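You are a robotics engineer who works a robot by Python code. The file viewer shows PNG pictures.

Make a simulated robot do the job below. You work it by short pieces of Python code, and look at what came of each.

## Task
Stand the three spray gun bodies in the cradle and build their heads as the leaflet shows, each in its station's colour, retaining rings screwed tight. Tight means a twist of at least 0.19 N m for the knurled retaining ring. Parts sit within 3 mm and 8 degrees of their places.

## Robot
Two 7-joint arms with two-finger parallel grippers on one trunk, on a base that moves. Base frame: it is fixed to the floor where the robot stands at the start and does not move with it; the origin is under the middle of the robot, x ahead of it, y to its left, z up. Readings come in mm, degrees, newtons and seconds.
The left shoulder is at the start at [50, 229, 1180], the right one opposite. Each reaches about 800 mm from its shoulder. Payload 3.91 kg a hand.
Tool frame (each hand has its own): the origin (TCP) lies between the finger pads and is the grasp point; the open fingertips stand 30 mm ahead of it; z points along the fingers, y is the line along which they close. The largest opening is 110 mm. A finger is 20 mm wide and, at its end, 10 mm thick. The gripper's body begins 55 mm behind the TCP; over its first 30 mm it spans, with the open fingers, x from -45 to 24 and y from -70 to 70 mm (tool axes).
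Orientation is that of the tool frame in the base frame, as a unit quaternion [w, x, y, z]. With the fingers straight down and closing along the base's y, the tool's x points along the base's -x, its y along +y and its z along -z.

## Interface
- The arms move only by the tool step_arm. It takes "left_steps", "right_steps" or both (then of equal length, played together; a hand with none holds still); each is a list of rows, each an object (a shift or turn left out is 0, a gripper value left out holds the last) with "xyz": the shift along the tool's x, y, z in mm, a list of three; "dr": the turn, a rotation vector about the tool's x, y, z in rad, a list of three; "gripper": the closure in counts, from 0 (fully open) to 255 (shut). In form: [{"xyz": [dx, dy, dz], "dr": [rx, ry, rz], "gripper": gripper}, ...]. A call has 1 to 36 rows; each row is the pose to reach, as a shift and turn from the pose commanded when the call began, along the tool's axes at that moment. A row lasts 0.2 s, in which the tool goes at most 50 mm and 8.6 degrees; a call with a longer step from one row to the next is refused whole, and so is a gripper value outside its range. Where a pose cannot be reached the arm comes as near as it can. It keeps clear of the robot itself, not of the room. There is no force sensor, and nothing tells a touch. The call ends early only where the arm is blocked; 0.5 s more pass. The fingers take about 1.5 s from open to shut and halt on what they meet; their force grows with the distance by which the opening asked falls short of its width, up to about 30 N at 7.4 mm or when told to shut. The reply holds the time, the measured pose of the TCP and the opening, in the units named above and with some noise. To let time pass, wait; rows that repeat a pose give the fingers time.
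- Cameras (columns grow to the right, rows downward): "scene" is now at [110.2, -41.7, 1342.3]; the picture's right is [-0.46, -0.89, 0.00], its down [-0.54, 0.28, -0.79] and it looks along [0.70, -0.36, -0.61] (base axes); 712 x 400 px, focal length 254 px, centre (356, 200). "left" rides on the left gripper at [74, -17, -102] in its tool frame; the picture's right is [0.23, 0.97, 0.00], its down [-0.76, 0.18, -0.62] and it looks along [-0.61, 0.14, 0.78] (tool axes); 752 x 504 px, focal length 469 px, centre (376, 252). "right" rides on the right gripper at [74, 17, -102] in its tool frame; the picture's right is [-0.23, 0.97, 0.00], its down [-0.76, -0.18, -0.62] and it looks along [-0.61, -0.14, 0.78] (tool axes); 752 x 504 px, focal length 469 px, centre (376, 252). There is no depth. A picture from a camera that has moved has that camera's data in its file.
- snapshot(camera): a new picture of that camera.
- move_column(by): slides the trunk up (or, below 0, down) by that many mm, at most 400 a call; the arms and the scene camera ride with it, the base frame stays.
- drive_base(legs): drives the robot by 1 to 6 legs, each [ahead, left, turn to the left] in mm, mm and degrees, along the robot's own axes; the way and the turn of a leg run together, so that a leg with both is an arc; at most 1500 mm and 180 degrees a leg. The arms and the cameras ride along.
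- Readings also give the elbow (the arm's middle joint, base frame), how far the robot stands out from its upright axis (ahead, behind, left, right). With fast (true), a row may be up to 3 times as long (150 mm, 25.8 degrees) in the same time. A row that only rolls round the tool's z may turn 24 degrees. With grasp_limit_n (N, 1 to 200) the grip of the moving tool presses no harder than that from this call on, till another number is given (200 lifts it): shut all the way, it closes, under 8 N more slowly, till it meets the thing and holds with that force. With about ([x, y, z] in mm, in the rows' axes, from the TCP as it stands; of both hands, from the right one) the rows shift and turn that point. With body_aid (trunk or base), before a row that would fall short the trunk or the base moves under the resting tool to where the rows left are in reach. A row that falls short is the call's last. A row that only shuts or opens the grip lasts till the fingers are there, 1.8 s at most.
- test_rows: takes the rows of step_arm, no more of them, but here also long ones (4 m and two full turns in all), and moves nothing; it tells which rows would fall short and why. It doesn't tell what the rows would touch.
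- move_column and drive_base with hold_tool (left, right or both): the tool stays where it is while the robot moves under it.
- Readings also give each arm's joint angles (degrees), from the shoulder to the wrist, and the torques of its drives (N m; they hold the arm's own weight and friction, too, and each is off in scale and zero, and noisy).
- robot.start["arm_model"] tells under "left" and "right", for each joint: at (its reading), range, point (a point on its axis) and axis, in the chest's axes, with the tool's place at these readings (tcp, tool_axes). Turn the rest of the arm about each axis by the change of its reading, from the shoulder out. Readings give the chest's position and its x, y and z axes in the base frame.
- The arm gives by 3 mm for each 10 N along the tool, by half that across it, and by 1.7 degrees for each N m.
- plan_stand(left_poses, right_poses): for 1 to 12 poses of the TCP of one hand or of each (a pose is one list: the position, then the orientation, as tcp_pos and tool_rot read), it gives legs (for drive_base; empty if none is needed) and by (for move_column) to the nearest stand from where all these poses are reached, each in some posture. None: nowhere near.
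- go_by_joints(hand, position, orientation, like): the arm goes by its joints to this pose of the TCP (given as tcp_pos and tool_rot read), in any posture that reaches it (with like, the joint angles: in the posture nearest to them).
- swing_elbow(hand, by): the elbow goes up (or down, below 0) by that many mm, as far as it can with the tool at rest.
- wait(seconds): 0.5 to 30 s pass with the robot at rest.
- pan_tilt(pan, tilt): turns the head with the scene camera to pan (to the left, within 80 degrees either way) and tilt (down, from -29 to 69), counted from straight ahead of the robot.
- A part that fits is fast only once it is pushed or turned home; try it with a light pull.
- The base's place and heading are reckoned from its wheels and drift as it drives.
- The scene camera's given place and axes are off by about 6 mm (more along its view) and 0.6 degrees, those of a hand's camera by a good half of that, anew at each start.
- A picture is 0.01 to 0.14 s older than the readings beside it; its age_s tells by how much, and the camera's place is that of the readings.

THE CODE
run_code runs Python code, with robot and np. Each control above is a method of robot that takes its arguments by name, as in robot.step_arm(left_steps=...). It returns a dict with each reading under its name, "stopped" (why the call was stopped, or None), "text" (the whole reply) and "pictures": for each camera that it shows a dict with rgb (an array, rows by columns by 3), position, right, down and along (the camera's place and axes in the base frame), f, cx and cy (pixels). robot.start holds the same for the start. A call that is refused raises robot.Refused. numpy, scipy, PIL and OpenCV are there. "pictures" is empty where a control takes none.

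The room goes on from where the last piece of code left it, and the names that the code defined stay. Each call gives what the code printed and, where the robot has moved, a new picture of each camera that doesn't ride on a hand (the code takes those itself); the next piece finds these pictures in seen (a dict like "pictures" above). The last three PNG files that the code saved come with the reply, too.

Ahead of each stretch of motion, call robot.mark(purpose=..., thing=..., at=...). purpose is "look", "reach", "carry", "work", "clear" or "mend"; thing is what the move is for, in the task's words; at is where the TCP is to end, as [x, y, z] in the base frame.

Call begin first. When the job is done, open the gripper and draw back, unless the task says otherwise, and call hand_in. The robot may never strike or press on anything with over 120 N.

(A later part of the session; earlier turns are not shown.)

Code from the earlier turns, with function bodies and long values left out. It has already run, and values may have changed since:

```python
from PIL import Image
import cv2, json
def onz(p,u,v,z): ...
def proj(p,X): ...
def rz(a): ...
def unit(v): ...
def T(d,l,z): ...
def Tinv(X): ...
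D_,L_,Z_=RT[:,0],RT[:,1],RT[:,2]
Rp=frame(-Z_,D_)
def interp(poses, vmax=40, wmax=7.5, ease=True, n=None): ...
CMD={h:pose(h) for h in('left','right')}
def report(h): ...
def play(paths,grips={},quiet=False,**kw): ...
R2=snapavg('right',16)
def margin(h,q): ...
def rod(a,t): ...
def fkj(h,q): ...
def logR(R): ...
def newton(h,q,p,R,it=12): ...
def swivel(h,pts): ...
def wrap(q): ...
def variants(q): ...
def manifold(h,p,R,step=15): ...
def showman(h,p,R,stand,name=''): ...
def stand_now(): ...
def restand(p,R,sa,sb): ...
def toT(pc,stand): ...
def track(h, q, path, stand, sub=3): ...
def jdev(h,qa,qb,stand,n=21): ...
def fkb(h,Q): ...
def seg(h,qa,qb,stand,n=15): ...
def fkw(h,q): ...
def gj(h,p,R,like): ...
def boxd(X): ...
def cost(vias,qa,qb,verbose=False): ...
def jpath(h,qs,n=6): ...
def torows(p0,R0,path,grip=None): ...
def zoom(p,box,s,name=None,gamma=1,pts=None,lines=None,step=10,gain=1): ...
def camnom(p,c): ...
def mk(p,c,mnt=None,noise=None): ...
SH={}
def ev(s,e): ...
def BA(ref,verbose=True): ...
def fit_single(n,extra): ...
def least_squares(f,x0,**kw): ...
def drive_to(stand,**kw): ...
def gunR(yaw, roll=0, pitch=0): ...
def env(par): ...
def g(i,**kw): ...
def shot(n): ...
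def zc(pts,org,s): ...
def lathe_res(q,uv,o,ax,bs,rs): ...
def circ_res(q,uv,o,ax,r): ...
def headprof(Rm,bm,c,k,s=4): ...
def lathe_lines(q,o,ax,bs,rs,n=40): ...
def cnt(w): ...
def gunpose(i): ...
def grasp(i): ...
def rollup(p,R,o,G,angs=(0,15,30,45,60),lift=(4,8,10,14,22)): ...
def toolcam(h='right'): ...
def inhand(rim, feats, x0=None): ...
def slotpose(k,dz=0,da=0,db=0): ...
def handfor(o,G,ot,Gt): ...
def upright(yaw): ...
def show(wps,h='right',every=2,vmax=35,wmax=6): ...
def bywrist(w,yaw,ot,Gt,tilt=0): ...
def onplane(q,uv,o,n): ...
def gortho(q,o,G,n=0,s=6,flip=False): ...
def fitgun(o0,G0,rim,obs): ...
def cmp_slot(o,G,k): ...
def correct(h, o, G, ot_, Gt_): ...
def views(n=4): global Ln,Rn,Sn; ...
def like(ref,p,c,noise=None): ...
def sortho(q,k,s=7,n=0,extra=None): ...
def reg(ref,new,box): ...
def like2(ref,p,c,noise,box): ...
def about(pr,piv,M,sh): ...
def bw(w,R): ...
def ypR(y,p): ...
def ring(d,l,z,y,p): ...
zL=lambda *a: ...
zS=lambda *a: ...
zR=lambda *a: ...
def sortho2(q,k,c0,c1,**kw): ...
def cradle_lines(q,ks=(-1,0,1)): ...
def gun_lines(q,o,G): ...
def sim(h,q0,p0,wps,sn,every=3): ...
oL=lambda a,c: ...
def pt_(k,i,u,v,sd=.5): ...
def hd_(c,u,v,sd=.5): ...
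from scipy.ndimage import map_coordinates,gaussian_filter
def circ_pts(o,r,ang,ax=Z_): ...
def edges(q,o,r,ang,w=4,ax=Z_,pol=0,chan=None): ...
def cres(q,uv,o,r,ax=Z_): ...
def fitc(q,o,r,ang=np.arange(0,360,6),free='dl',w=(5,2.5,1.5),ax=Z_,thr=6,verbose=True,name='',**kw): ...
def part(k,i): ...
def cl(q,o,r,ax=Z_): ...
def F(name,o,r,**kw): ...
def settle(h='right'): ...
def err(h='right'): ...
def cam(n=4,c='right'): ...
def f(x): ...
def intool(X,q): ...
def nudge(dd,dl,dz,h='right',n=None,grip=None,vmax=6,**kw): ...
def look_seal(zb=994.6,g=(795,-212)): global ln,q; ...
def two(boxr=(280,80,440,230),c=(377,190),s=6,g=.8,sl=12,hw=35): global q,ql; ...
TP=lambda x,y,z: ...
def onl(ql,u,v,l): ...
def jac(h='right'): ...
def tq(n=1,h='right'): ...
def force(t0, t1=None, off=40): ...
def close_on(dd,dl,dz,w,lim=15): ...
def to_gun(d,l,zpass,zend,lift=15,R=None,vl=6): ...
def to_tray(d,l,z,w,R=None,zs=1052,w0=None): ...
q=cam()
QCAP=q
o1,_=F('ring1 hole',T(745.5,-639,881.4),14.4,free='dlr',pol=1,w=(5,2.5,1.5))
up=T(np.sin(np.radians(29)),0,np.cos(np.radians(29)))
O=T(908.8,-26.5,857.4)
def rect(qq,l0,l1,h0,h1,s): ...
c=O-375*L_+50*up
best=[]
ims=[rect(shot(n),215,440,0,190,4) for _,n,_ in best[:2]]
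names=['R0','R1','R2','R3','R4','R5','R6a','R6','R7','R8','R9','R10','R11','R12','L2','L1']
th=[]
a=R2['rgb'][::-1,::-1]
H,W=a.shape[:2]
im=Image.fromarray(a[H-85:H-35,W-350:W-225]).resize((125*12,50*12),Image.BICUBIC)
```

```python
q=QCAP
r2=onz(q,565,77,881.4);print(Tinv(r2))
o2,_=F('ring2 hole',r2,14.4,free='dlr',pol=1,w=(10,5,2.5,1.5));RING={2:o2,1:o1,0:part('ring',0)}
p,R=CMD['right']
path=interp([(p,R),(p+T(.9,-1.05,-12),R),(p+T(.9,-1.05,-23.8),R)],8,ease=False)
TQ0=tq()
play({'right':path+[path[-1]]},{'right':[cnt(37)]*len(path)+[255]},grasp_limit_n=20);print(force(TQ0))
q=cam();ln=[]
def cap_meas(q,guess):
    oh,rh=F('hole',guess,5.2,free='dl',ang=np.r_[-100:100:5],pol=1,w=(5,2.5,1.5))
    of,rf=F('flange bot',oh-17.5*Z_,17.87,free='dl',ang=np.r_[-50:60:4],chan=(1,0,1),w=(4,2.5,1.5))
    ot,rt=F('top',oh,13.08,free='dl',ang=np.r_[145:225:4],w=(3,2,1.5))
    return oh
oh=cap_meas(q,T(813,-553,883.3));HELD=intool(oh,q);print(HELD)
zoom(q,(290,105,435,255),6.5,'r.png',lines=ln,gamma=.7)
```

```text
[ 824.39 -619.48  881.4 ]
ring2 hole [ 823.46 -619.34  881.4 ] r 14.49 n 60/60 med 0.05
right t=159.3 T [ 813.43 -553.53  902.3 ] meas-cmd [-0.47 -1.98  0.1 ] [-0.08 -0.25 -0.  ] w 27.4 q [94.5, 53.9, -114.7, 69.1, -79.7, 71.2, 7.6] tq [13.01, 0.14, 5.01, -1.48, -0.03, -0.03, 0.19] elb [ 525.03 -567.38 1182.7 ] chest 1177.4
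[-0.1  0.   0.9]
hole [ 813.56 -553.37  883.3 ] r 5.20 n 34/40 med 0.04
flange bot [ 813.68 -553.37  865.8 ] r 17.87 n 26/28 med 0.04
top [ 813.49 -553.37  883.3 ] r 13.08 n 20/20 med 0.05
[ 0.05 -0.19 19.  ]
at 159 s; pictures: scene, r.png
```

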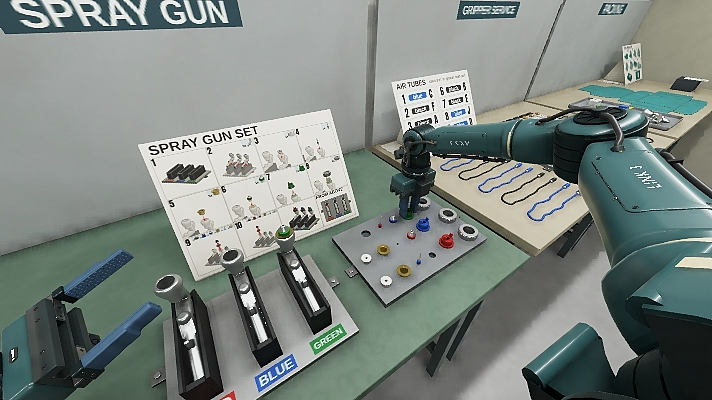

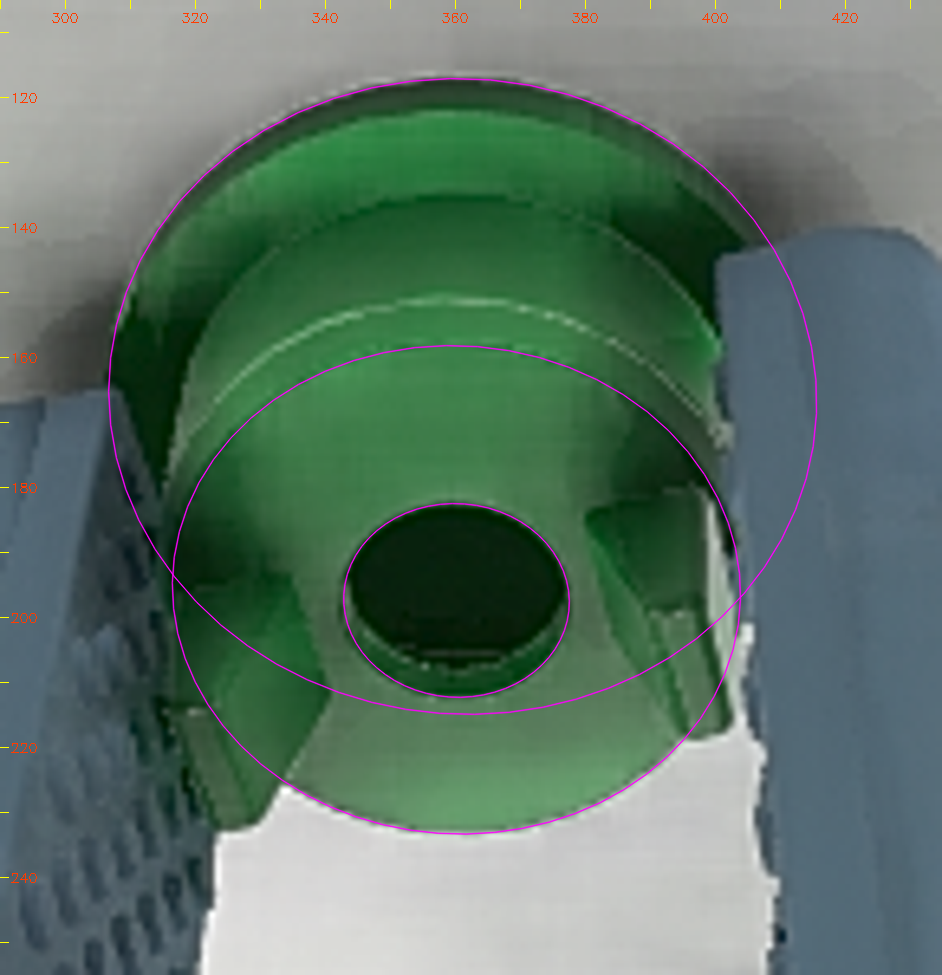

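```python
robot.mark(purpose='carry',thing='green air cap to the green gun',at=[float(x) for x in T(795.4,-210,1034)])
to_gun(795.4-HELD[0],-209.65,1066,1052,lift=8,vl=8)
settle();report('right');TQG=tq()
two(boxr=(270,70,450,240),c=(377,170),hw=45,s=5.3)
```

```text
right t=163.2 T [ 795.82 -210.58 1050.  ] meas-cmd [ 0.46 -0.93 -2.  ] [-0.08 -0.25 -0.  ] w 27.4 q [111.0, 24.3, -107.0, 90.3, -71.1, 82.3, 56.5] tq [14.46, 1.49, 5.69, -2.23, -0.07, 0.0, 0.19] elb [ 614.49 -451.86 1271.3 ] chest 1175.8
at 163 s; pictures: scene, two.png
```

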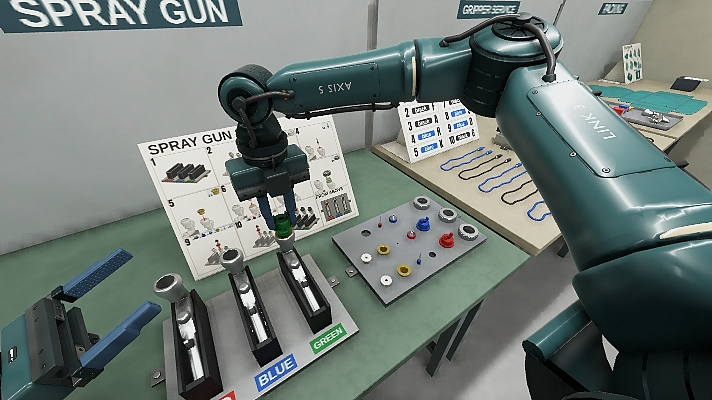

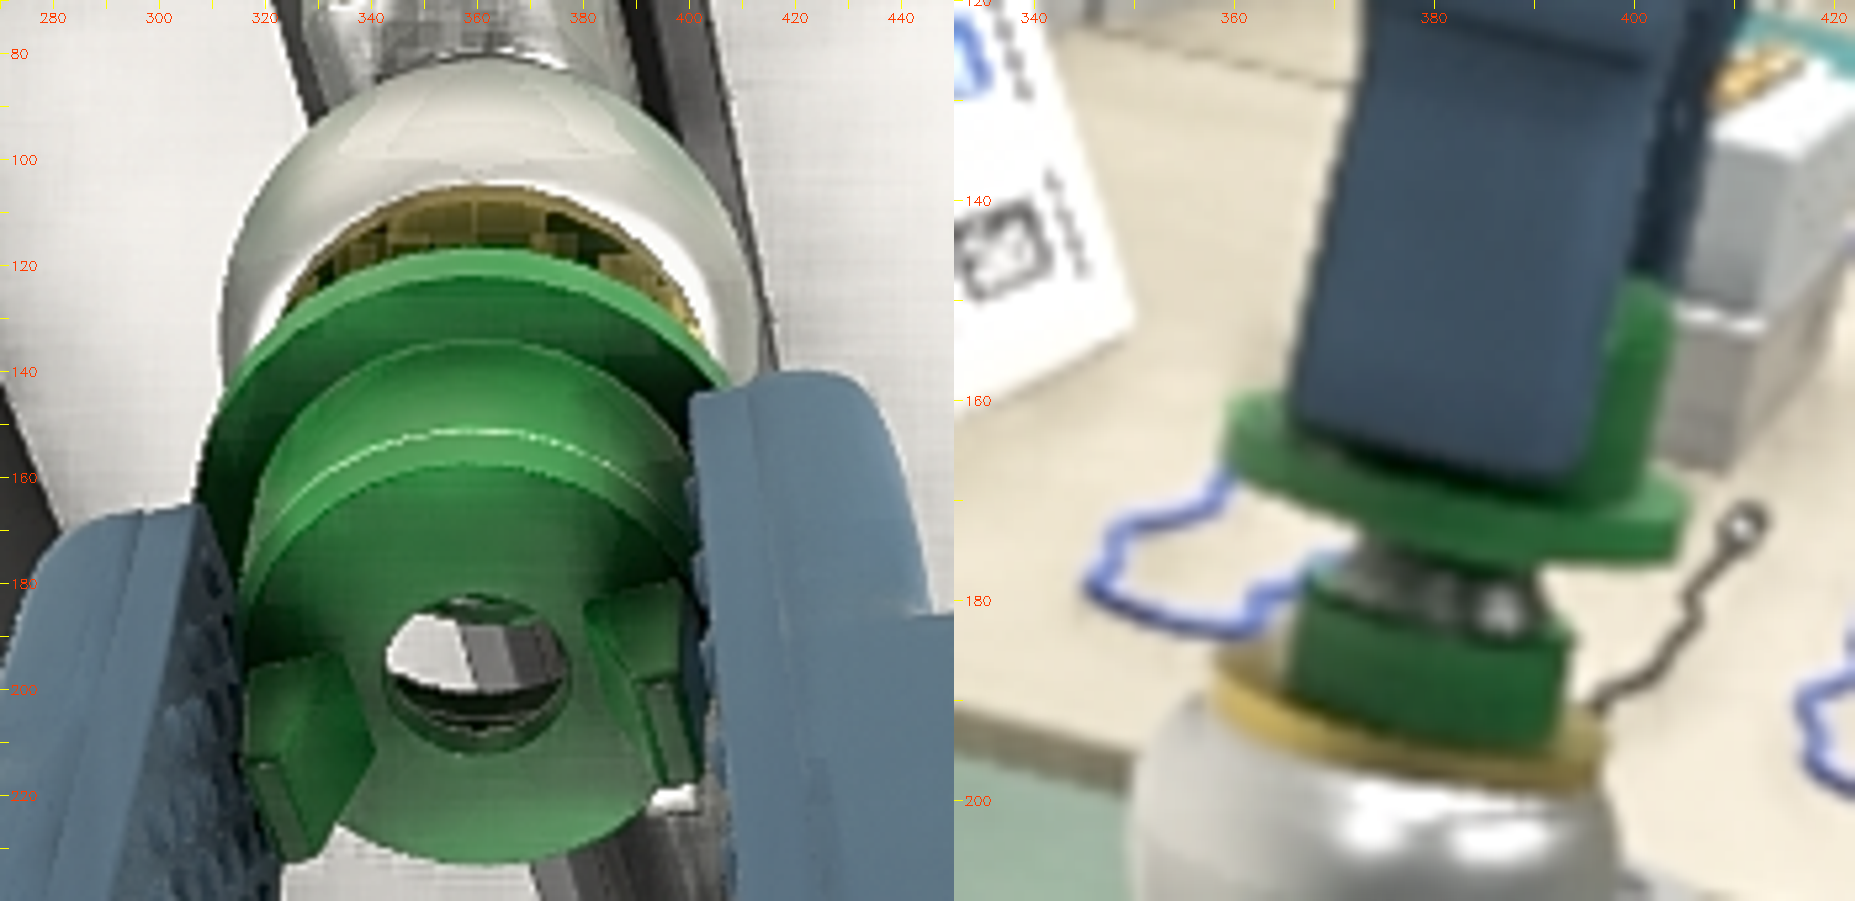

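```python
def sil(ql,c,r,zs,chan=None,w=3,name=''):
    # left/right silhouette of an upright cylinder at c (table coords), over heights zs -> d centre, radius
    img=gaussian_filter(ql['rgb'].astype(np.float32),(.5,.5,0));res=[]
    for z in zs:
        o=T(c[0],c[1],z);v=o-ql['position'];v[2]=0;v=unit(v);e=np.cross(Z_,v)
        if e@D_<0:e=-e
        out=[]
        for sg in(1,-1):
            s=np.arange(-w,w+.01,.1);X=o+sg*np.outer(r+s,e);uv=proj(ql,X)
            V=np.stack([map_coordinates(img[...,k],[uv[:,1]-.5,uv[:,0]-.5],order=1) for k in range(3)],-1)
            dV=V[8:]-V[:-8];g=dV@np.array(chan,float) if chan is not None else np.linalg.norm(dV,axis=1)
            k=g.argmax();m=(g>.7*g[k])&(np.abs(np.arange(len(g))-k)<9);out.append(r+np.sum(s[4:-4][m]*g[m])/g[m].sum())
        res.append(((out[0]-out[1])/2/(e@D_),(out[0]+out[1])/2))
    res=np.array(res);d=c[0]+np.median(res[:,0]);print(name,'d %.2f r %.2f'%(d,np.median(res[:,1])),np.round(res[:,0],2));return d
qR=q;ql=cam(8,'left');q=ql;ln=[]
cb,_=F('cap bottom',T(797,-211,1014.5),17.9,free='dz',ang=np.r_[10:50:4,125:175:4],chan=(1,0,1),w=(3,2,1.5))
sil(ql,(797,-211),17.9,np.arange(1015.5,1018,.5),chan=(1,0,1),name='cap')
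sil(ql,(797,-211),11,np.arange(999,1004,1),chan=(1,0,1),name='nozzle')
f2,_=F('flange bot',T(797,-211,995.5),15.55,free='dz',ang=np.r_[0:180:5],chan=(-1,-1,2),w=(2,1.5),thr=2)
zoom(q,(350,135,410,205),12,'l.png',lines=ln)
q=qR;ln=[];p,R=q['tcp'];hp=p+R@HELD;print('cap pred',Tinv(hp))
oh=cap_meas(q,hp)
gap=(cb-f2)[2]
fb,_=F('sleeve flange bot',T(795.5,-210.5,hp[2]-17.5-gap),15.55,free='dl',ang=np.r_[-40:66:3],chan=(0,0,1),w=(4,2.5,1.5))
print('need',Tinv(fb-hp),gap)
zoom(q,(290,75,435,245),6,'r.png',lines=ln)
```

```text
cap bottom [ 796.42 -211.   1013.04] r 17.90 n 16/23 med 0.09
cap d 796.79 r 17.58 [-0.23 -0.21 -0.18 -0.19 -0.58]
nozzle d 795.92 r 10.50 [-1.12 -1.08 -1.04 -1.08 -1.09]
flange bot [ 796.6  -211.    995.39] r 15.55 n 22/36 med 0.14
cap pred [ 795.95 -210.42 1031.  ]
hole [ 796.01 -210.55 1031.  ] r 5.20 n 20/40 med 0.06
flange bot [ 796.89 -211.18 1013.5 ] r 17.87 n 10/28 med 0.27
top [ 795.89 -210.27 1031.  ] r 13.08 n 20/20 med 0.05
sleeve flange bot [ 795.46 -210.39  995.85] r 15.55 n 33/36 med 0.04
need [ -0.48   0.03 -35.15] 17.65258511560387
at 163 s; pictures: l.png, r.png
```

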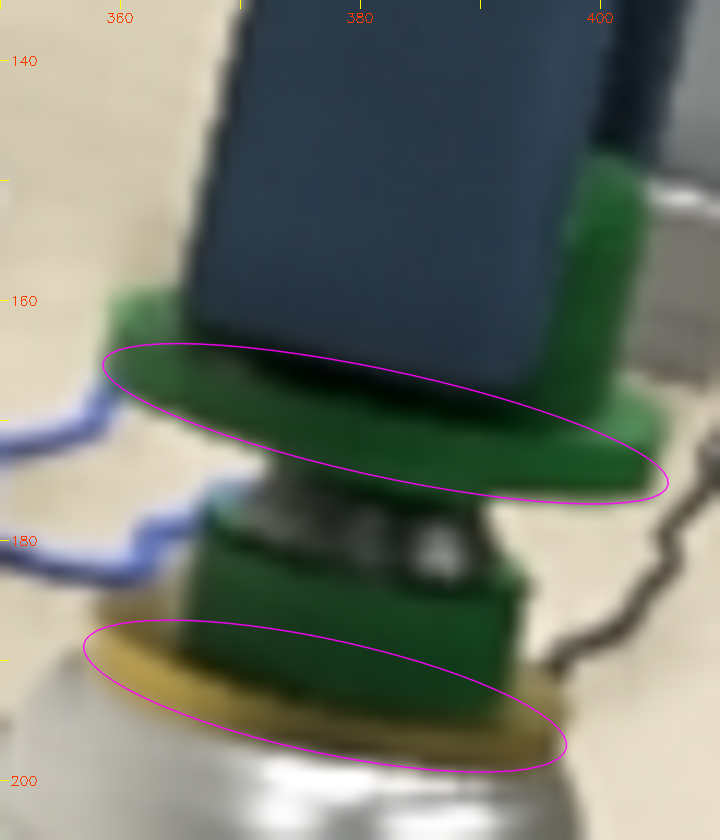

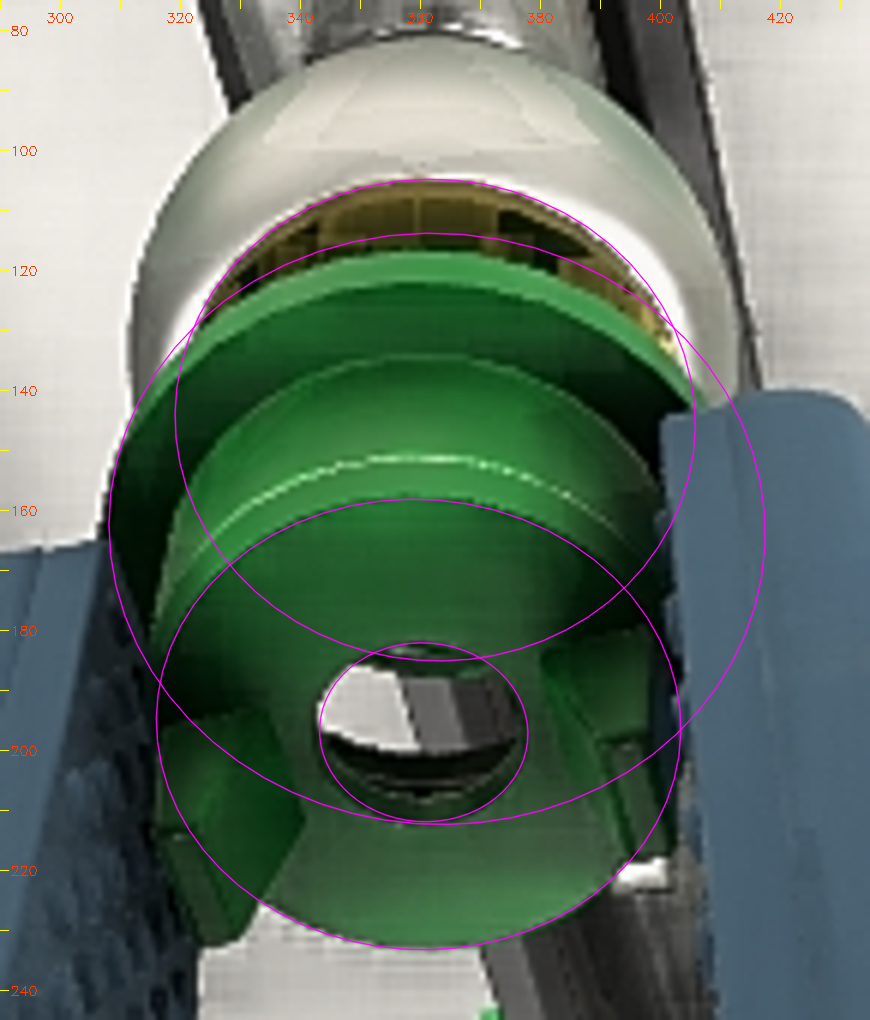

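```python
p,R=CMD['right']
path=interp([(p,R),(p+T(-.65,-.1,-4),R),(p+T(-.65,-.1,-16.5),R)],3.3,ease=False)
play({'right':path},quiet=True);settle();report('right');print(force(TQG))
two(boxr=(270,70,450,240),c=(377,180),hw=45,s=5.3)
```

```text
right t=165.2 T [ 794.03 -212.15 1035.6 ] meas-cmd [-0.67 -2.4   0.1 ] [-0.06 -0.36 -0.11] w 27.4 q [109.6, 24.4, -107.7, 91.1, -72.4, 80.7, 57.1] tq [12.95, 0.42, 4.9, -1.9, -0.02, -0.05, 0.18] elb [ 614.56 -448.98 1268.3 ] chest 1175.8
[ 0.1 -0.4  3.2]
at 165 s; pictures: scene, two.png
```

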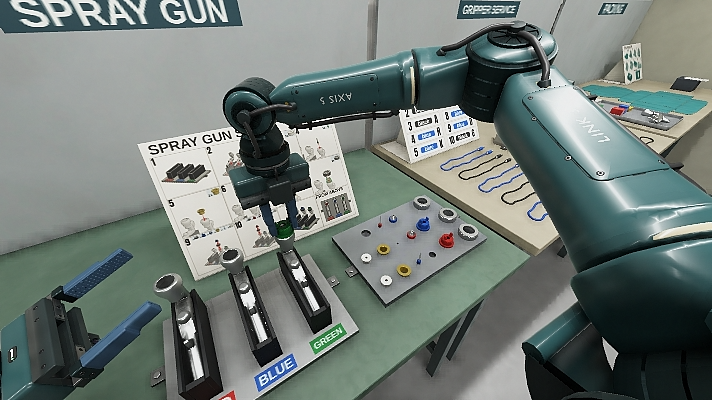

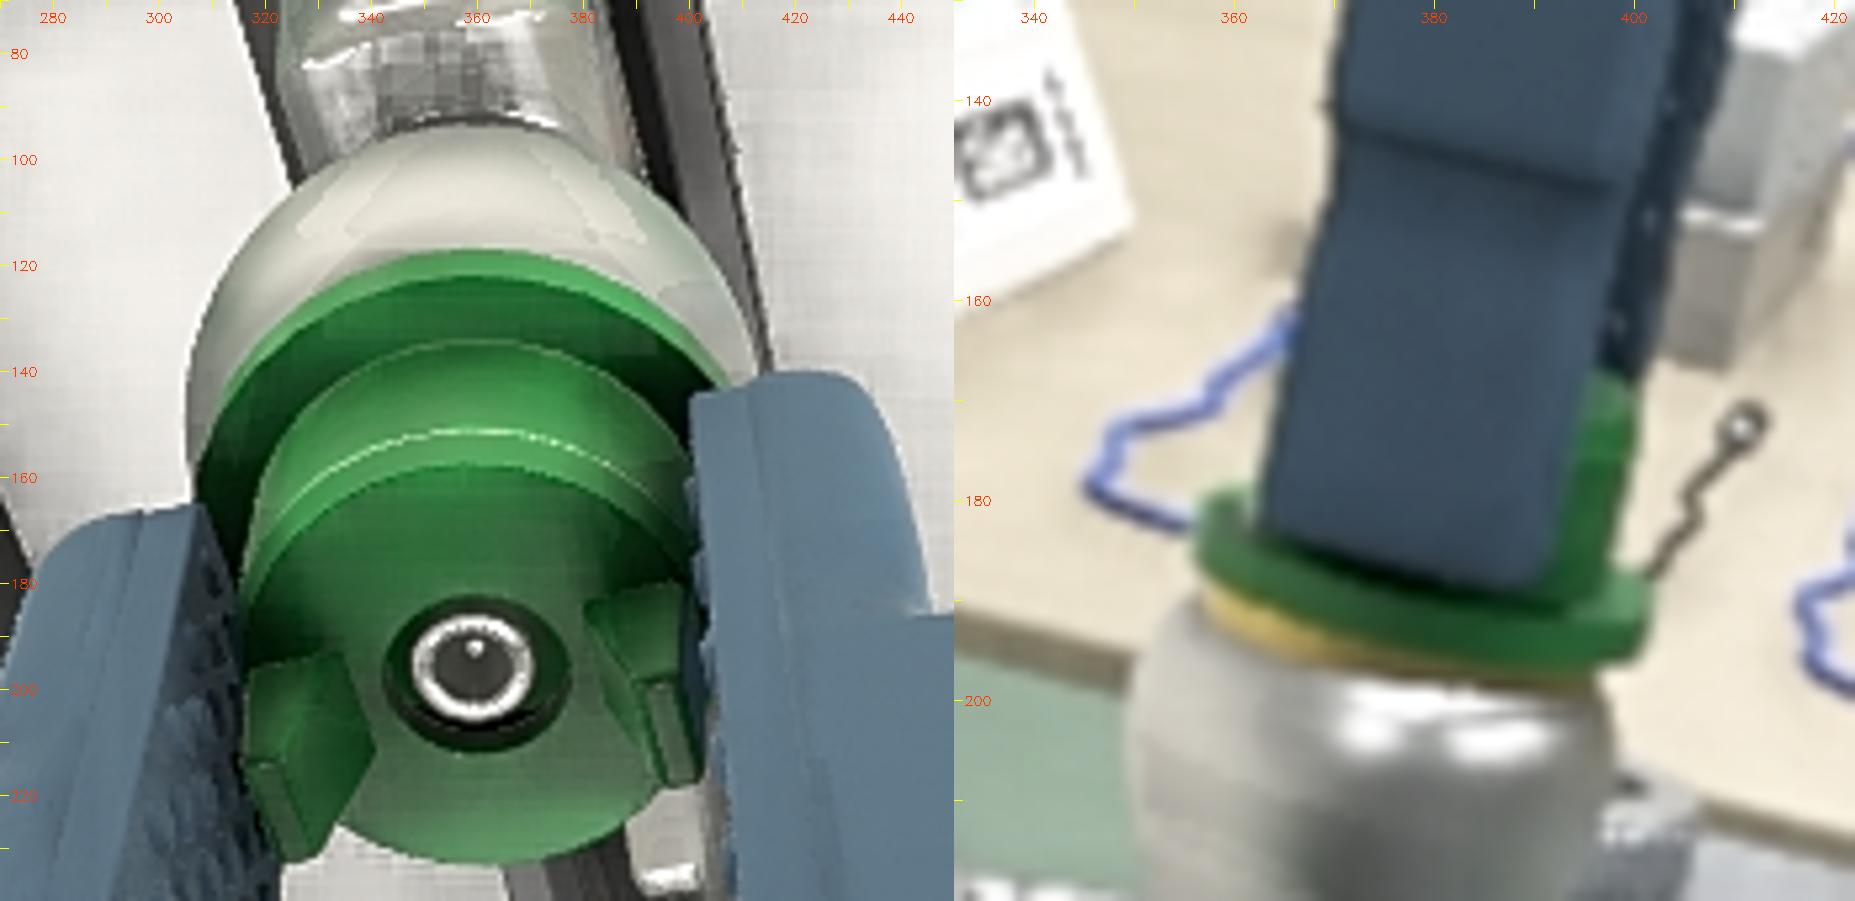

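```python
robot.mark(purpose='clear',thing='green air cap',at=[float(x) for x in T(794.7,-210,1060)])
p,R=CMD['right']
play({'right':[(p+T(0,0,1),R),(p+T(0,0,2),R)]},{'right':cnt(40)},quiet=True)
two(boxr=(270,70,450,250),c=(377,180),hw=45,s=5)
QCG=q
def Rw(a): return Rp@rz(a)
c=Tinv(RING[2]);print(c)
show([(T(c[0],c[1]+1.8,910),Rw(-90)),(T(795.4,-209.6,1066),Rw(-180)),(T(795.4,-209.6,1025),Rw(-180))],'right')
```

```text
[ 823.46 -619.34  881.4 ]
[ 108.   34. -110.   93.  -76.   80.   41.] e [ 593. -495. 1251.] w [ 800. -282. 1204.] tcp [ 800. -282. 1014.]
[ 105.   44. -112.   91.  -79.   79.   20.] e [ 564. -535. 1231.] w [ 806. -365. 1177.] tcp [ 806. -365.  987.]
[ 103.   50. -113.   85.  -81.   78.   -2.] e [ 542. -557. 1215.] w [ 811. -436. 1155.] tcp [ 811. -436.  965.]
[ 100.   53. -113.   78.  -81.   77.  -23.] e [ 531. -567. 1203.] w [ 815. -495. 1136.] tcp [ 815. -495.  946.]
[  97.   54. -113.   70.  -80.   76.  -42.] e [ 527. -570. 1193.] w [ 818. -543. 1122.] tcp [ 818. -543.  932.]
[  95.   53. -112.   62.  -79.   75.  -60.] e [ 529. -570. 1184.] w [ 821. -579. 1111.] tcp [ 821. -579.  921.]
[  92.   52. -111.   56.  -78.   75.  -76.] e [ 533. -567. 1177.] w [ 823. -603. 1104.] tcp [ 822. -603.  914.]
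[  91.   52. -110.   53.  -77.   75.  -90.] e [ 536. -565. 1173.] w [ 823. -616. 1101.] tcp [ 823. -616.  911.]
[  91.   52. -110.   53.  -78.   75. -101.] e [ 535. -565. 1173.] w [ 823. -614. 1101.] tcp [ 823. -614.  911.]
[  94.   53. -110.   61.  -80.   76. -105.] e [ 529. -570. 1181.] w [ 821. -585. 1112.] tcp [ 821. -585.  922.]
[  97.   54. -110.   72.  -82.   78. -105.] e [ 526. -572. 1193.] w [ 818. -533. 1132.] tcp [ 818. -533.  942.]
[ 100.   52. -109.   82.  -82.   80. -104.] e [ 533. -565. 1206.] w [ 813. -467. 1158.] tcp [ 813. -467.  968.]
[ 103.   47. -107.   89.  -81.   83. -103.] e [ 552. -548. 1221.] w [ 808. -394. 1186.] tcp [ 808. -394.  996.]
[ 105.   40. -105.   92.  -79.   85. -104.] e [ 577. -520. 1236.] w [ 803. -323. 1213.] tcp [ 803. -323. 1023.]
[ 106.   32. -102.   92.  -76.   87. -107.] e [ 599. -488. 1248.] w [ 799. -263. 1235.] tcp [ 799. -263. 1045.]
[ 107.   27. -100.   90.  -75.   88. -114.] e [ 614. -461. 1256.] w [ 796. -223. 1251.] tcp [ 796. -223. 1061.]
[ 107.   25.  -99.   89.  -75.   89. -122.] e [ 618. -453. 1256.] w [ 795. -210. 1254.] tcp [ 795. -210. 1064.]
[ 103.   25. -101.   91.  -78.   85. -122.] e [ 622. -454. 1238.] w [ 795. -210. 1215.] tcp [ 795. -210. 1025.]
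every row is in reach
at 166 s; pictures: scene, two.png
```

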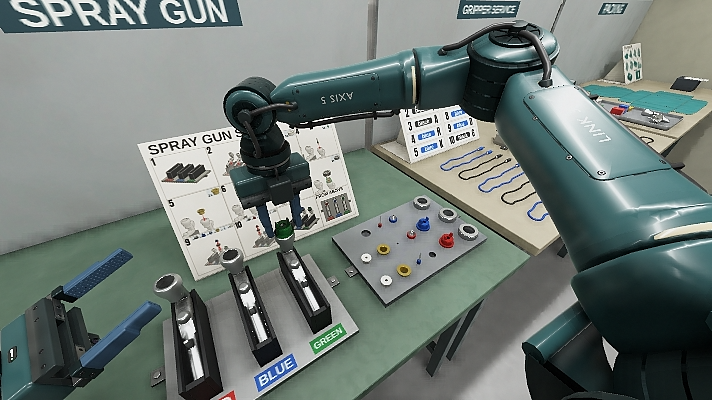

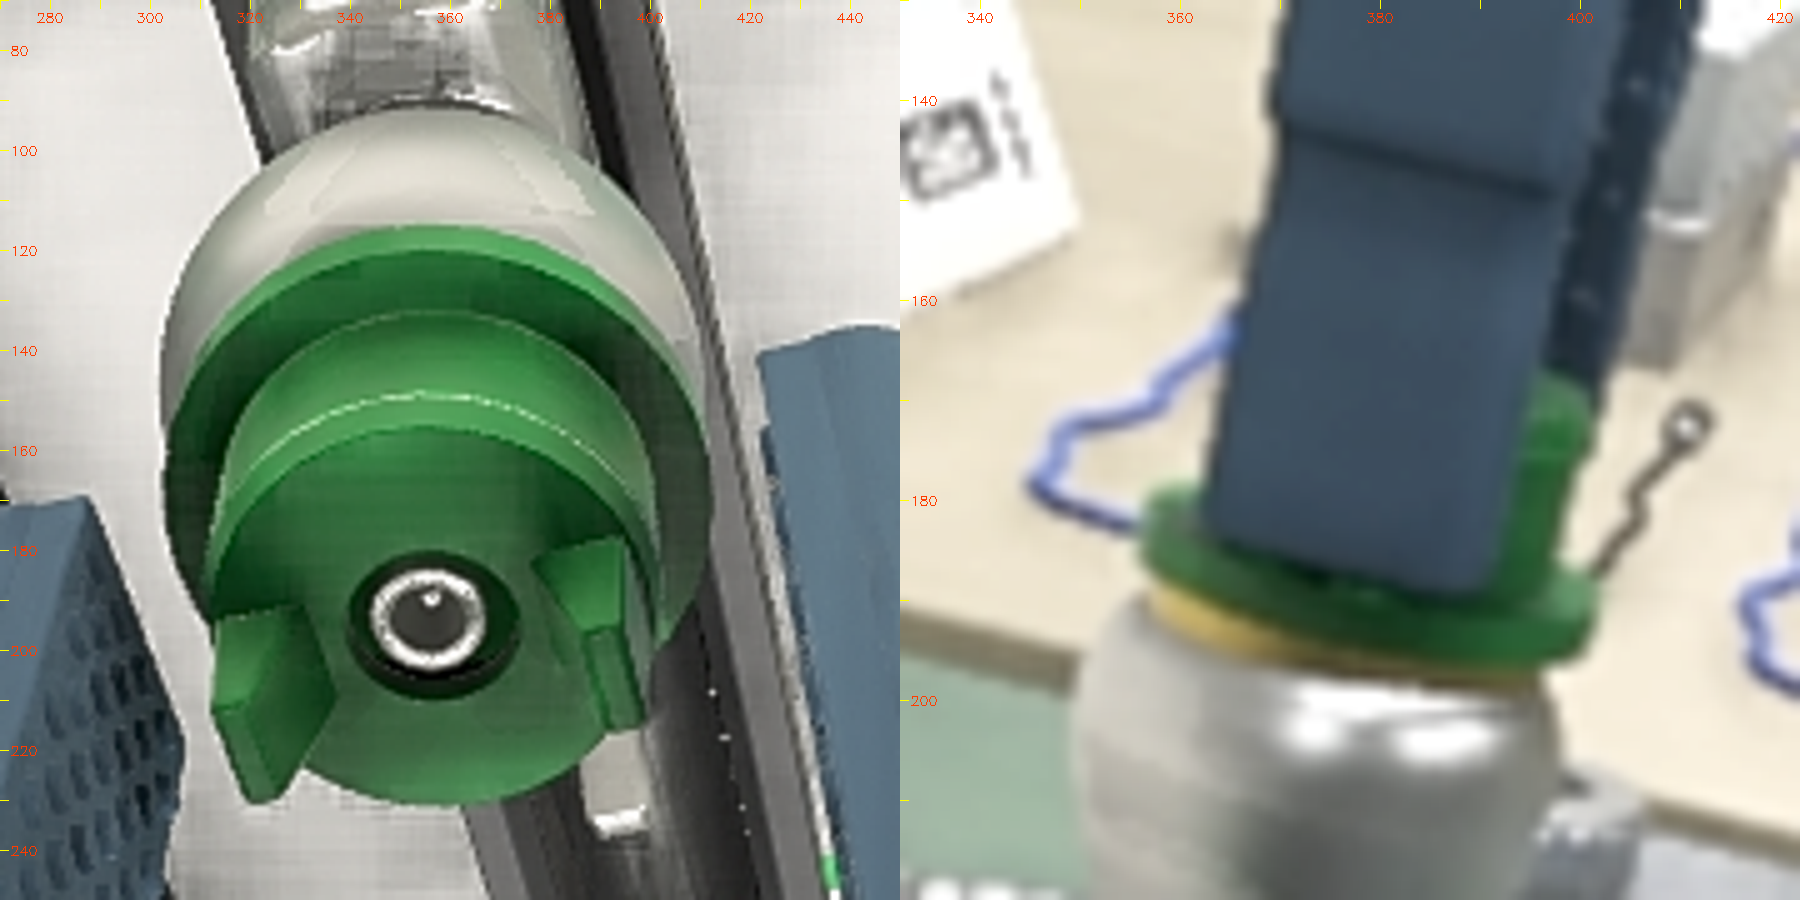

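```python
robot.mark(purpose='reach',thing='knurled retaining ring for the green gun',at=[float(x) for x in T(c[0],c[1],898)])
to_tray(c[0]+.6,c[1]+2.3,916,60,R=Rw(-90),zs=1064)
settle();report('right')
q=cam();ql=cam(6,'left');ln=[]
oh,rh=F('ring hole',RING[2],14.48,free='dlr',pol=1,w=(10,5,2.5,1.5))
print(intool(oh,q))
a=zoom(q,(260,50,470,250),4.5,lines=ln);b=zoom(ql,(340,145,420,225),11.25)
Image.fromarray(np.hstack([a[:900],b[:900]])).save('two.png')
QLCG=ql
```

```text
right t=170.5 T [ 824.61 -616.1   917.3 ] meas-cmd [0.55 0.94 1.3 ] [-0.39 -0.15 -0.06] w 60.3 q [89.8, 52.2, -106.5, 52.6, -80.2, 76.6, -96.1] tq [13.93, 1.29, 4.43, -1.65, -0.03, -0.01, 0.2] elb [ 532.79 -562.91 1172.1 ] chest 1178.3
ring hole [ 824.17 -618.72  881.4 ] r 14.60 n 60/60 med 0.05
[-2.38 -0.53 35.92]
at 171 s; pictures: scene, two.png
```

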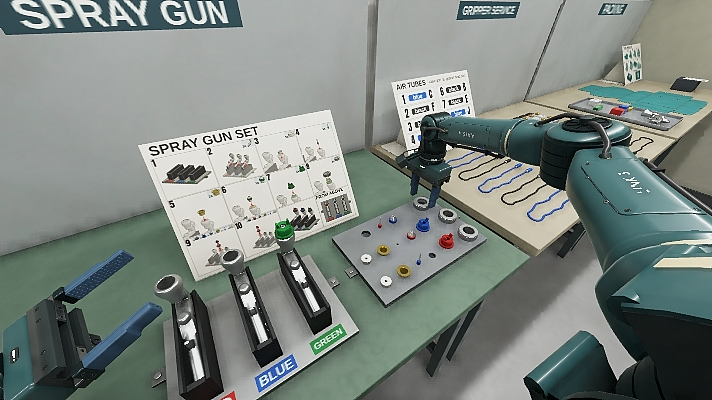

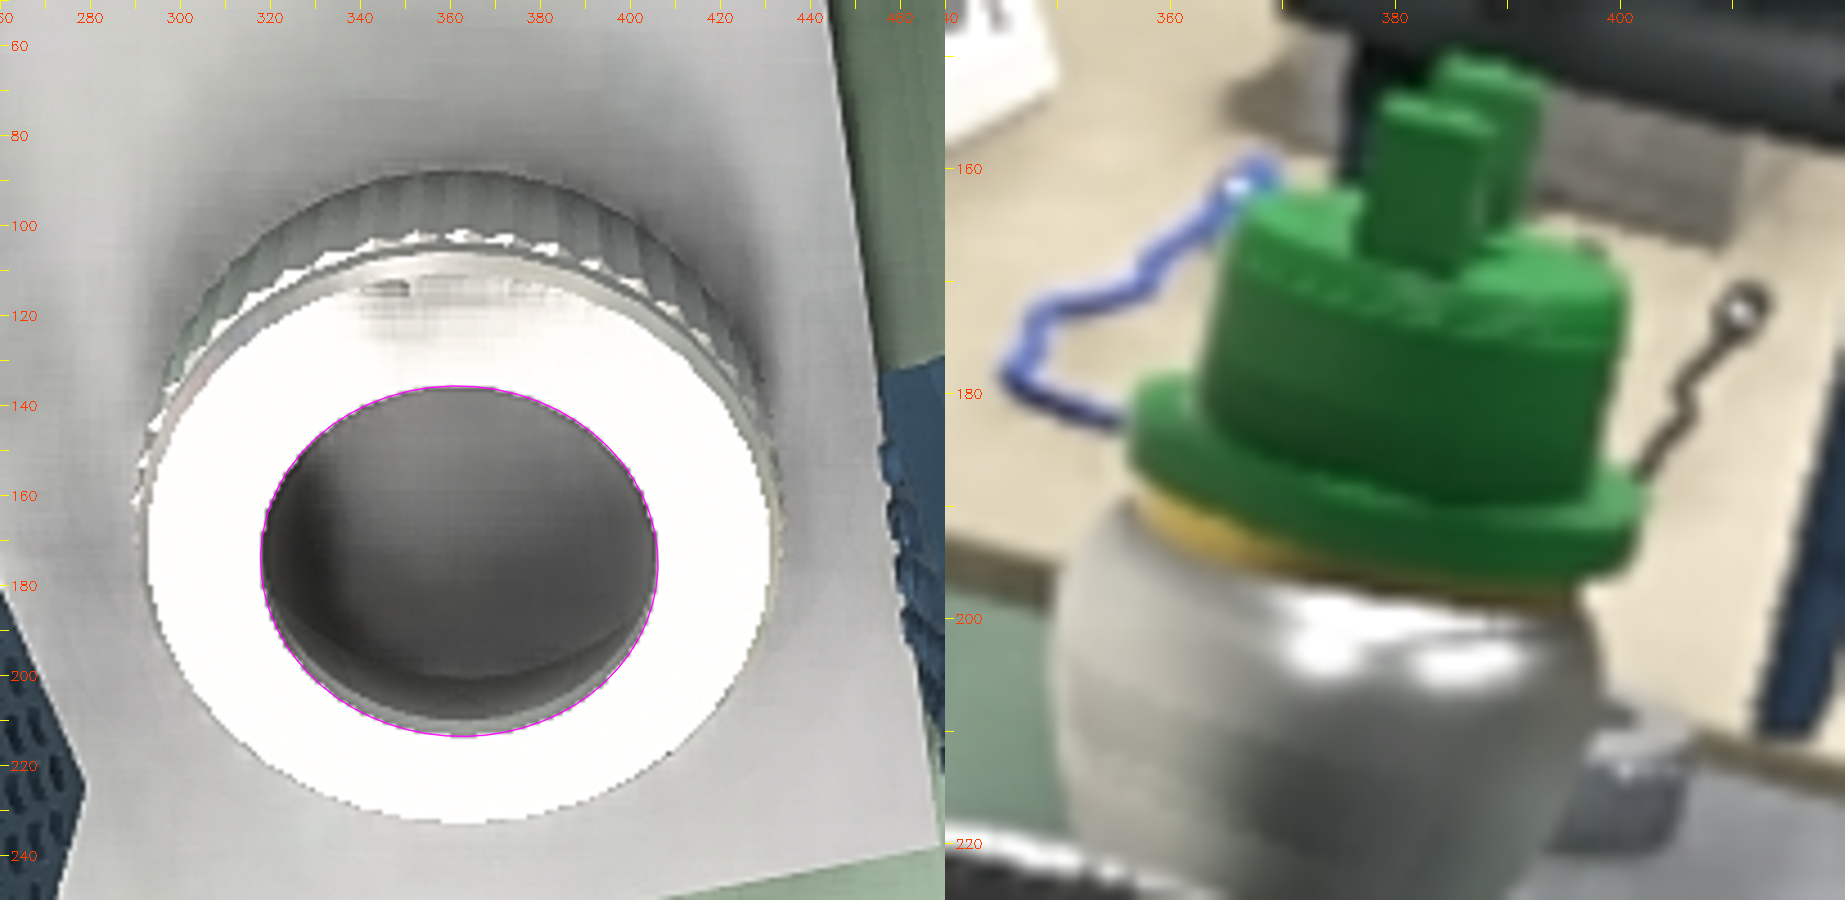

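```python
def ring_meas(q,guess,w=(6,3,1.5),ang=np.arange(0,360,6)):
    oh,_=F('ring hole',guess,14.48,free='dl',pol=1,w=w,ang=ang)
    oh,_=F('ring hole',oh,14.48,free='dlz',pol=1,w=(2,1.5),ang=ang)
    t=intool(oh,q);print('in tool',t);return oh,t
oh,t=ring_meas(q,oh)
p,R=CMD['right'];lat=R@np.array([t[0],t[1]+.25,0])
play({'right':interp([(p,R),(p+lat-8*Z_,R),(p+lat-(t[2]-17)*Z_,R)],7,ease=False)},quiet=True);settle();report('right')
q=cam();ln=[];oh,t=ring_meas(q,oh)
zoom(q,(250,90,480,290),5,'r.png',lines=ln[1:])
```

```text
ring hole [ 824.19 -618.67  881.4 ] r 14.48 n 54/60 med 0.09
ring hole [ 824.34 -618.12  882.5 ] r 14.48 n 60/60 med 0.06
in tool [-1.79 -0.36 34.81]
right t=171.9 T [ 824.   -618.95  899.4 ] meas-cmd [ 0.05 -0.13  1.21] [-0.39 -0.15 -0.06] w 60.3 q [87.5, 51.4, -106.3, 50.8, -79.8, 74.7, -97.1] tq [14.01, 1.7, 4.18, -1.33, -0.03, 0.01, 0.2] elb [ 538.16 -561.59 1165.9 ] chest 1178.3
ring hole [ 823.96 -618.68  882.5 ] r 14.48 n 60/60 med 0.05
ring hole [ 823.98 -618.59  882.65] r 14.48 n 60/60 med 0.05
in tool [ 0.47 -0.06 16.75]
at 172 s; pictures: scene, r.png
```

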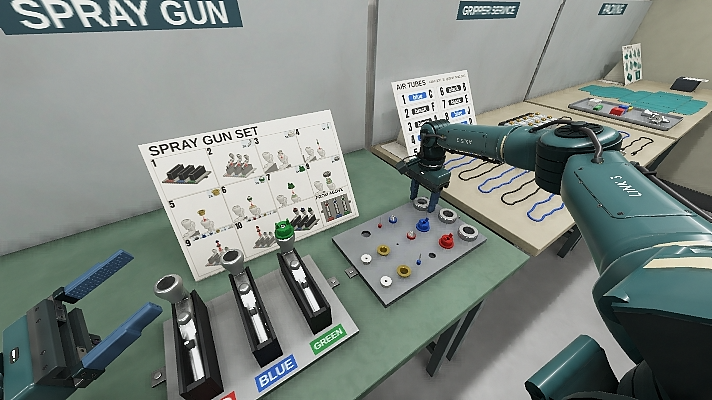

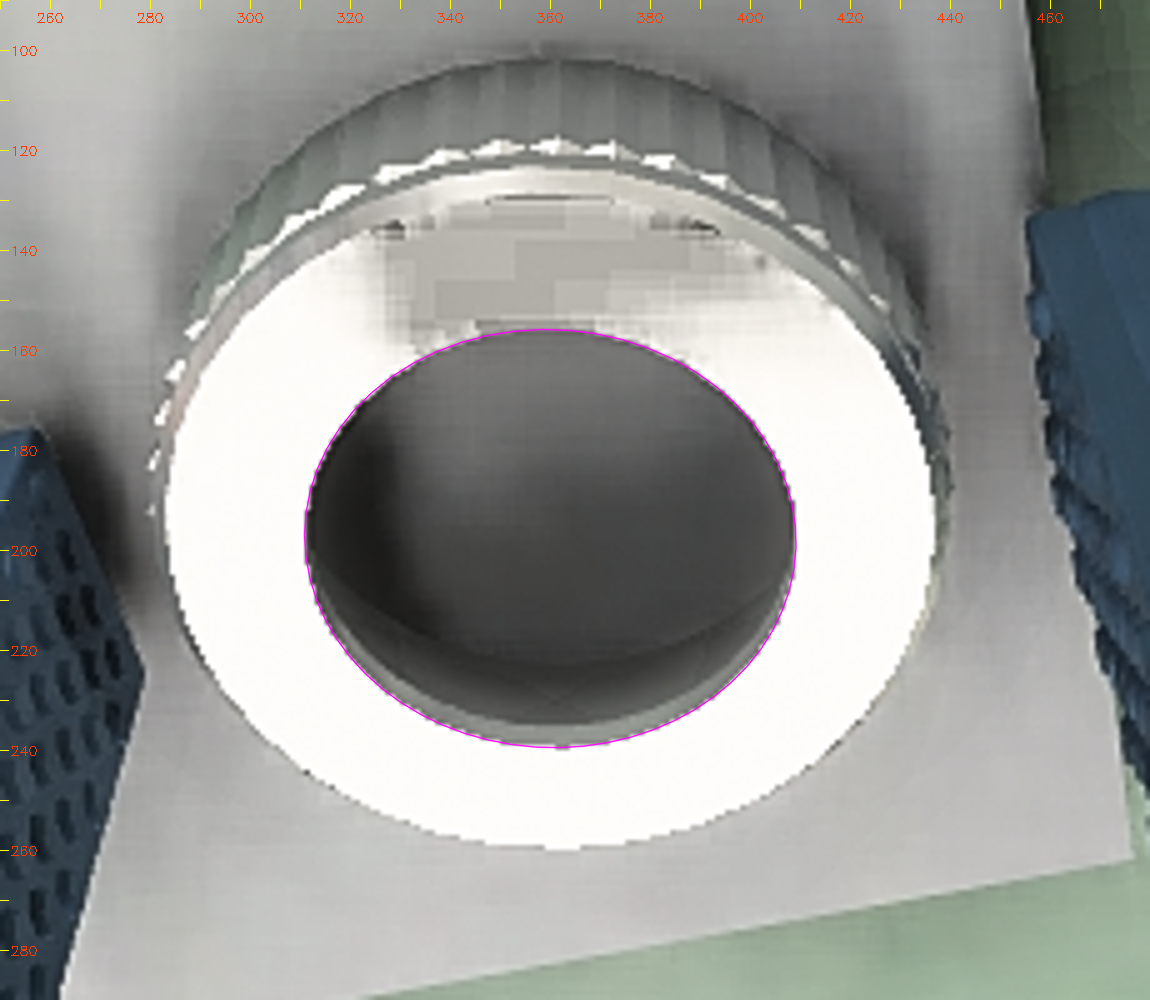

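```python
p,R=CMD['right'];pn=p+R@np.array([.35,.15,0])
play({'right':[(pn,R),(pn,R)]},{'right':[cnt(60),255]},grasp_limit_n=18)
q=cam();ln=[];oh,HELD=ring_meas(q,oh)
robot.mark(purpose='carry',thing='retaining ring to the green gun',at=[float(x) for x in T(795.3,-210,1026)])
to_gun(795.3,-209.6,1070,1047,lift=8,vl=8,R=Rw(-180))
settle();report('right');TQG=tq()
two(boxr=(260,80,470,280),c=(377,170),hw=50,s=4.5)
```

```text
right t=173.2 T [ 824.31 -621.07  899.1 ] meas-cmd [ 0.21 -2.59  0.91] [-0.36 -0.31 -0.06] w 46.5 q [87.5, 51.4, -106.3, 50.8, -79.8, 74.7, -97.1] tq [13.69, 1.52, 4.28, -1.53, -0.02, -0.03, 0.2] elb [ 538.16 -561.59 1165.9 ] chest 1178.3
ring hole [ 824.2  -620.43  882.65] r 14.48 n 60/60 med 0.05
ring hole [ 824.15 -620.64  882.29] r 14.48 n 60/60 med 0.07
in tool [ 0.54 -0.25 16.8 ]
right t=178.0 T [ 795.89 -211.4  1047.2 ] meas-cmd [ 0.59 -1.8   0.2 ] [-0.36  0.06  0.11] w 46.4 q [104.6, 25.3, -99.1, 90.4, -76.9, 87.6, -121.8] tq [14.39, 1.18, 5.8, -1.76, -0.03, 0.03, 0.21] elb [ 622.02 -452.23 1246.7 ] chest 1176.0
at 178 s; pictures: scene, two.png
```

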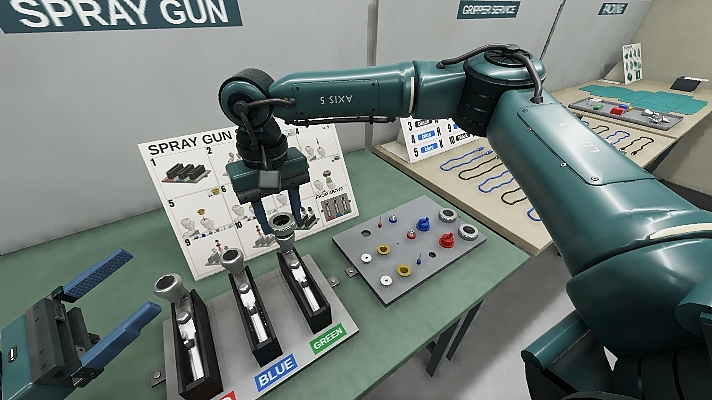

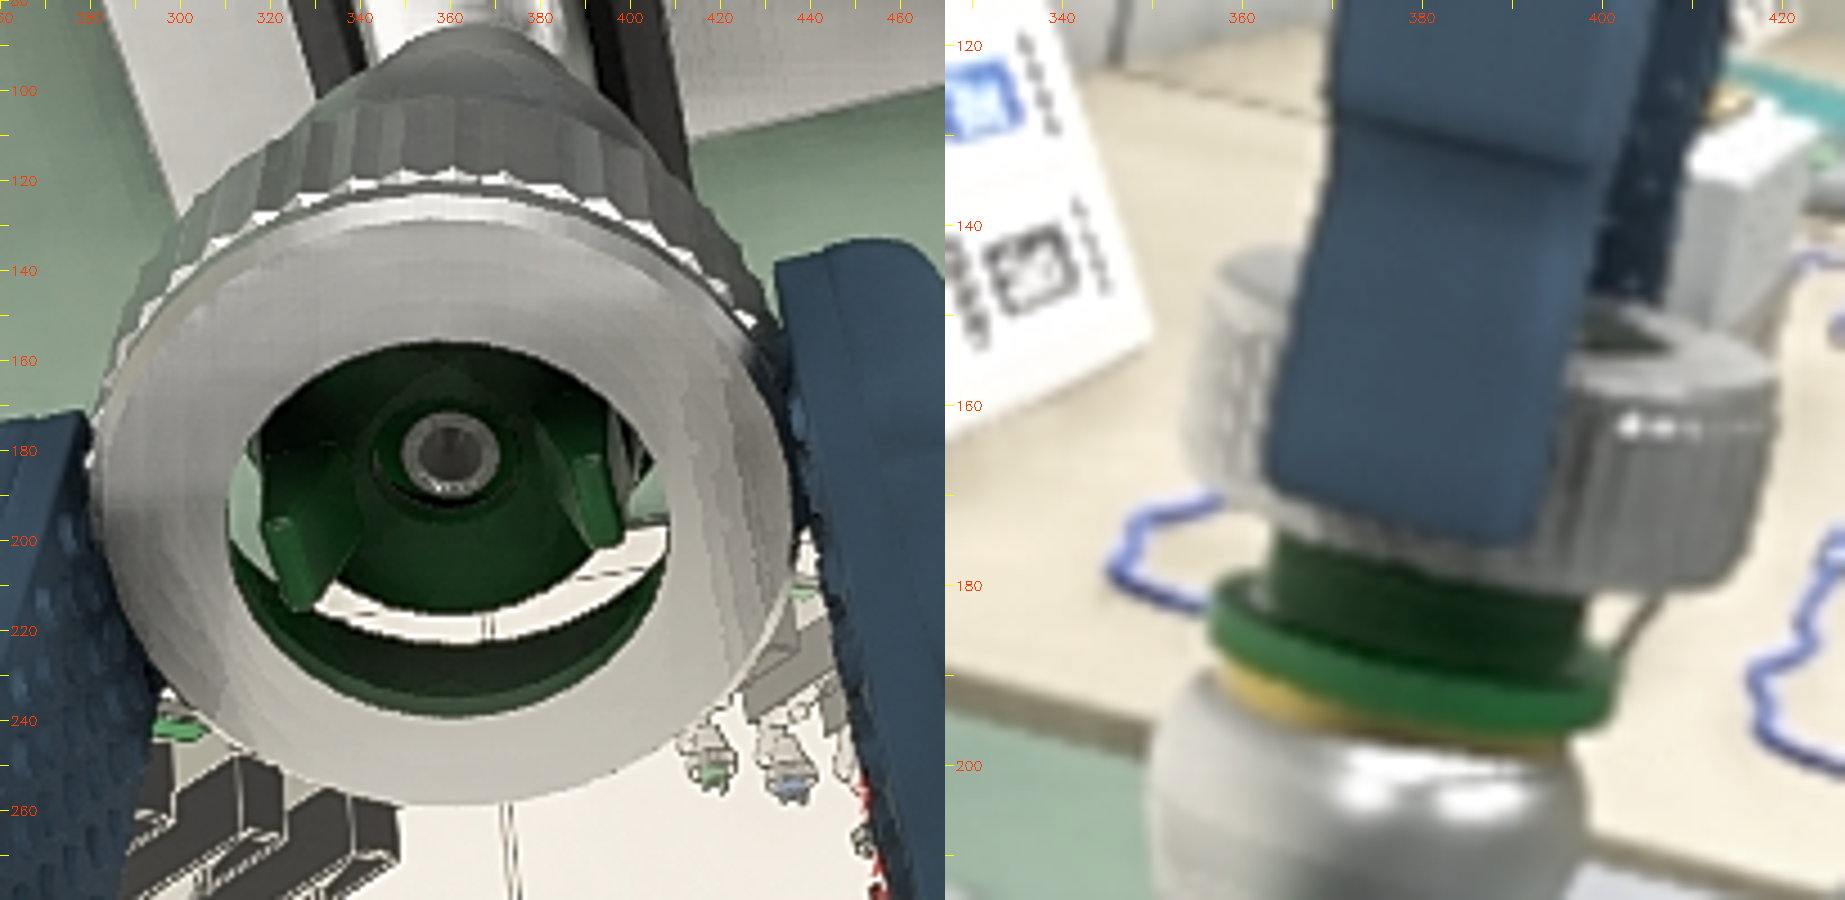

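```python
qR=q;ql=cam(8,'left');q=ql;ln=[]
sil(ql,(796,-211),23.5,np.arange(1017,1026,1.5),name='ring',w=2.5)
sil(ql,(796,-211),17.9,np.arange(998.5,1001,.5),chan=(1,0,1),name='cap flange')
sil(ql,(796,-211),14,np.arange(1004,1008,1),chan=(1,0,1),name='cap body')
sil(ql,(796,-211),18.3,np.arange(984,991,1.5),name='head',w=2)
cb,_=F('cap bottom',T(796,-211,997.6),17.9,free='dz',ang=np.r_[10:50:4,125:175:4],chan=(1,0,1),w=(3,2,1.5))
rb,_=F('ring bottom',T(795,-211,1014),23.3,free='dz',ang=np.r_[10:50:4,100:175:4],w=(3,2,1.5))
zoom(q,(345,135,425,205),12,'l.png',lines=ln)
q=qR;ln=[];p,R=q['tcp'];hp=p+R@HELD;print('ring pred',Tinv(hp))
oh,t=ring_meas(q,hp,w=(2,1.5),ang=np.r_[-50:50:5,130:230:5])
for z in (1013,1015):
    nt,_=F('nozzle tip',T(795.5,-211,z),3.45,free='dlr',pol=-1,w=(5,2.5,1.5))
    ct,_=F('cap top',T(795.5,-211,z),13.08,free='dl',ang=np.r_[-38:25:3],pol=1,w=(5,2.5,1.5))
zoom(q,(290,135,435,255),7,'r.png',lines=ln,gamma=.7)
```

```text
ring d 794.32 r 23.75 [-1.67 -1.81 -1.69  0.07 -1.83 -1.46]
cap flange d 795.49 r 17.26 [-0.51 -0.63 -0.66 -0.51 -0.38]
cap body d 795.59 r 13.57 [-0.45 -0.36 -0.44 -0.37]
head d 796.87 r 18.71 [0.87 0.74 0.51 0.92 1.  ]
cap bottom [ 795.36 -211.    998.25] r 17.90 n 12/23 med 0.20
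ring bottom [ 794.28 -211.   1012.  ] r 23.30 n 12/29 med 0.28
ring pred [ 795.33 -211.76 1030.4 ]
ring hole [ 795.37 -211.75 1030.4 ] r 14.48 n 40/40 med 0.03
ring hole [ 795.43 -211.77 1030.29] r 14.48 n 40/40 med 0.04
in tool [ 0.45 -0.26 16.91]
nozzle tip [-14951.41   9493.03   1013.  ] r 18498.45 n 0/60 med nan
cap top [ 795.5 -211.  1013. ] r 13.08 n 0/21 med nan
nozzle tip [ 797.54 -212.51 1015.  ] r 3.46 n 60/60 med 0.05
cap top [ 798.31 -212.92 1015.  ] r 13.08 n 21/21 med 0.04
at 178 s; pictures: l.png, r.png
```

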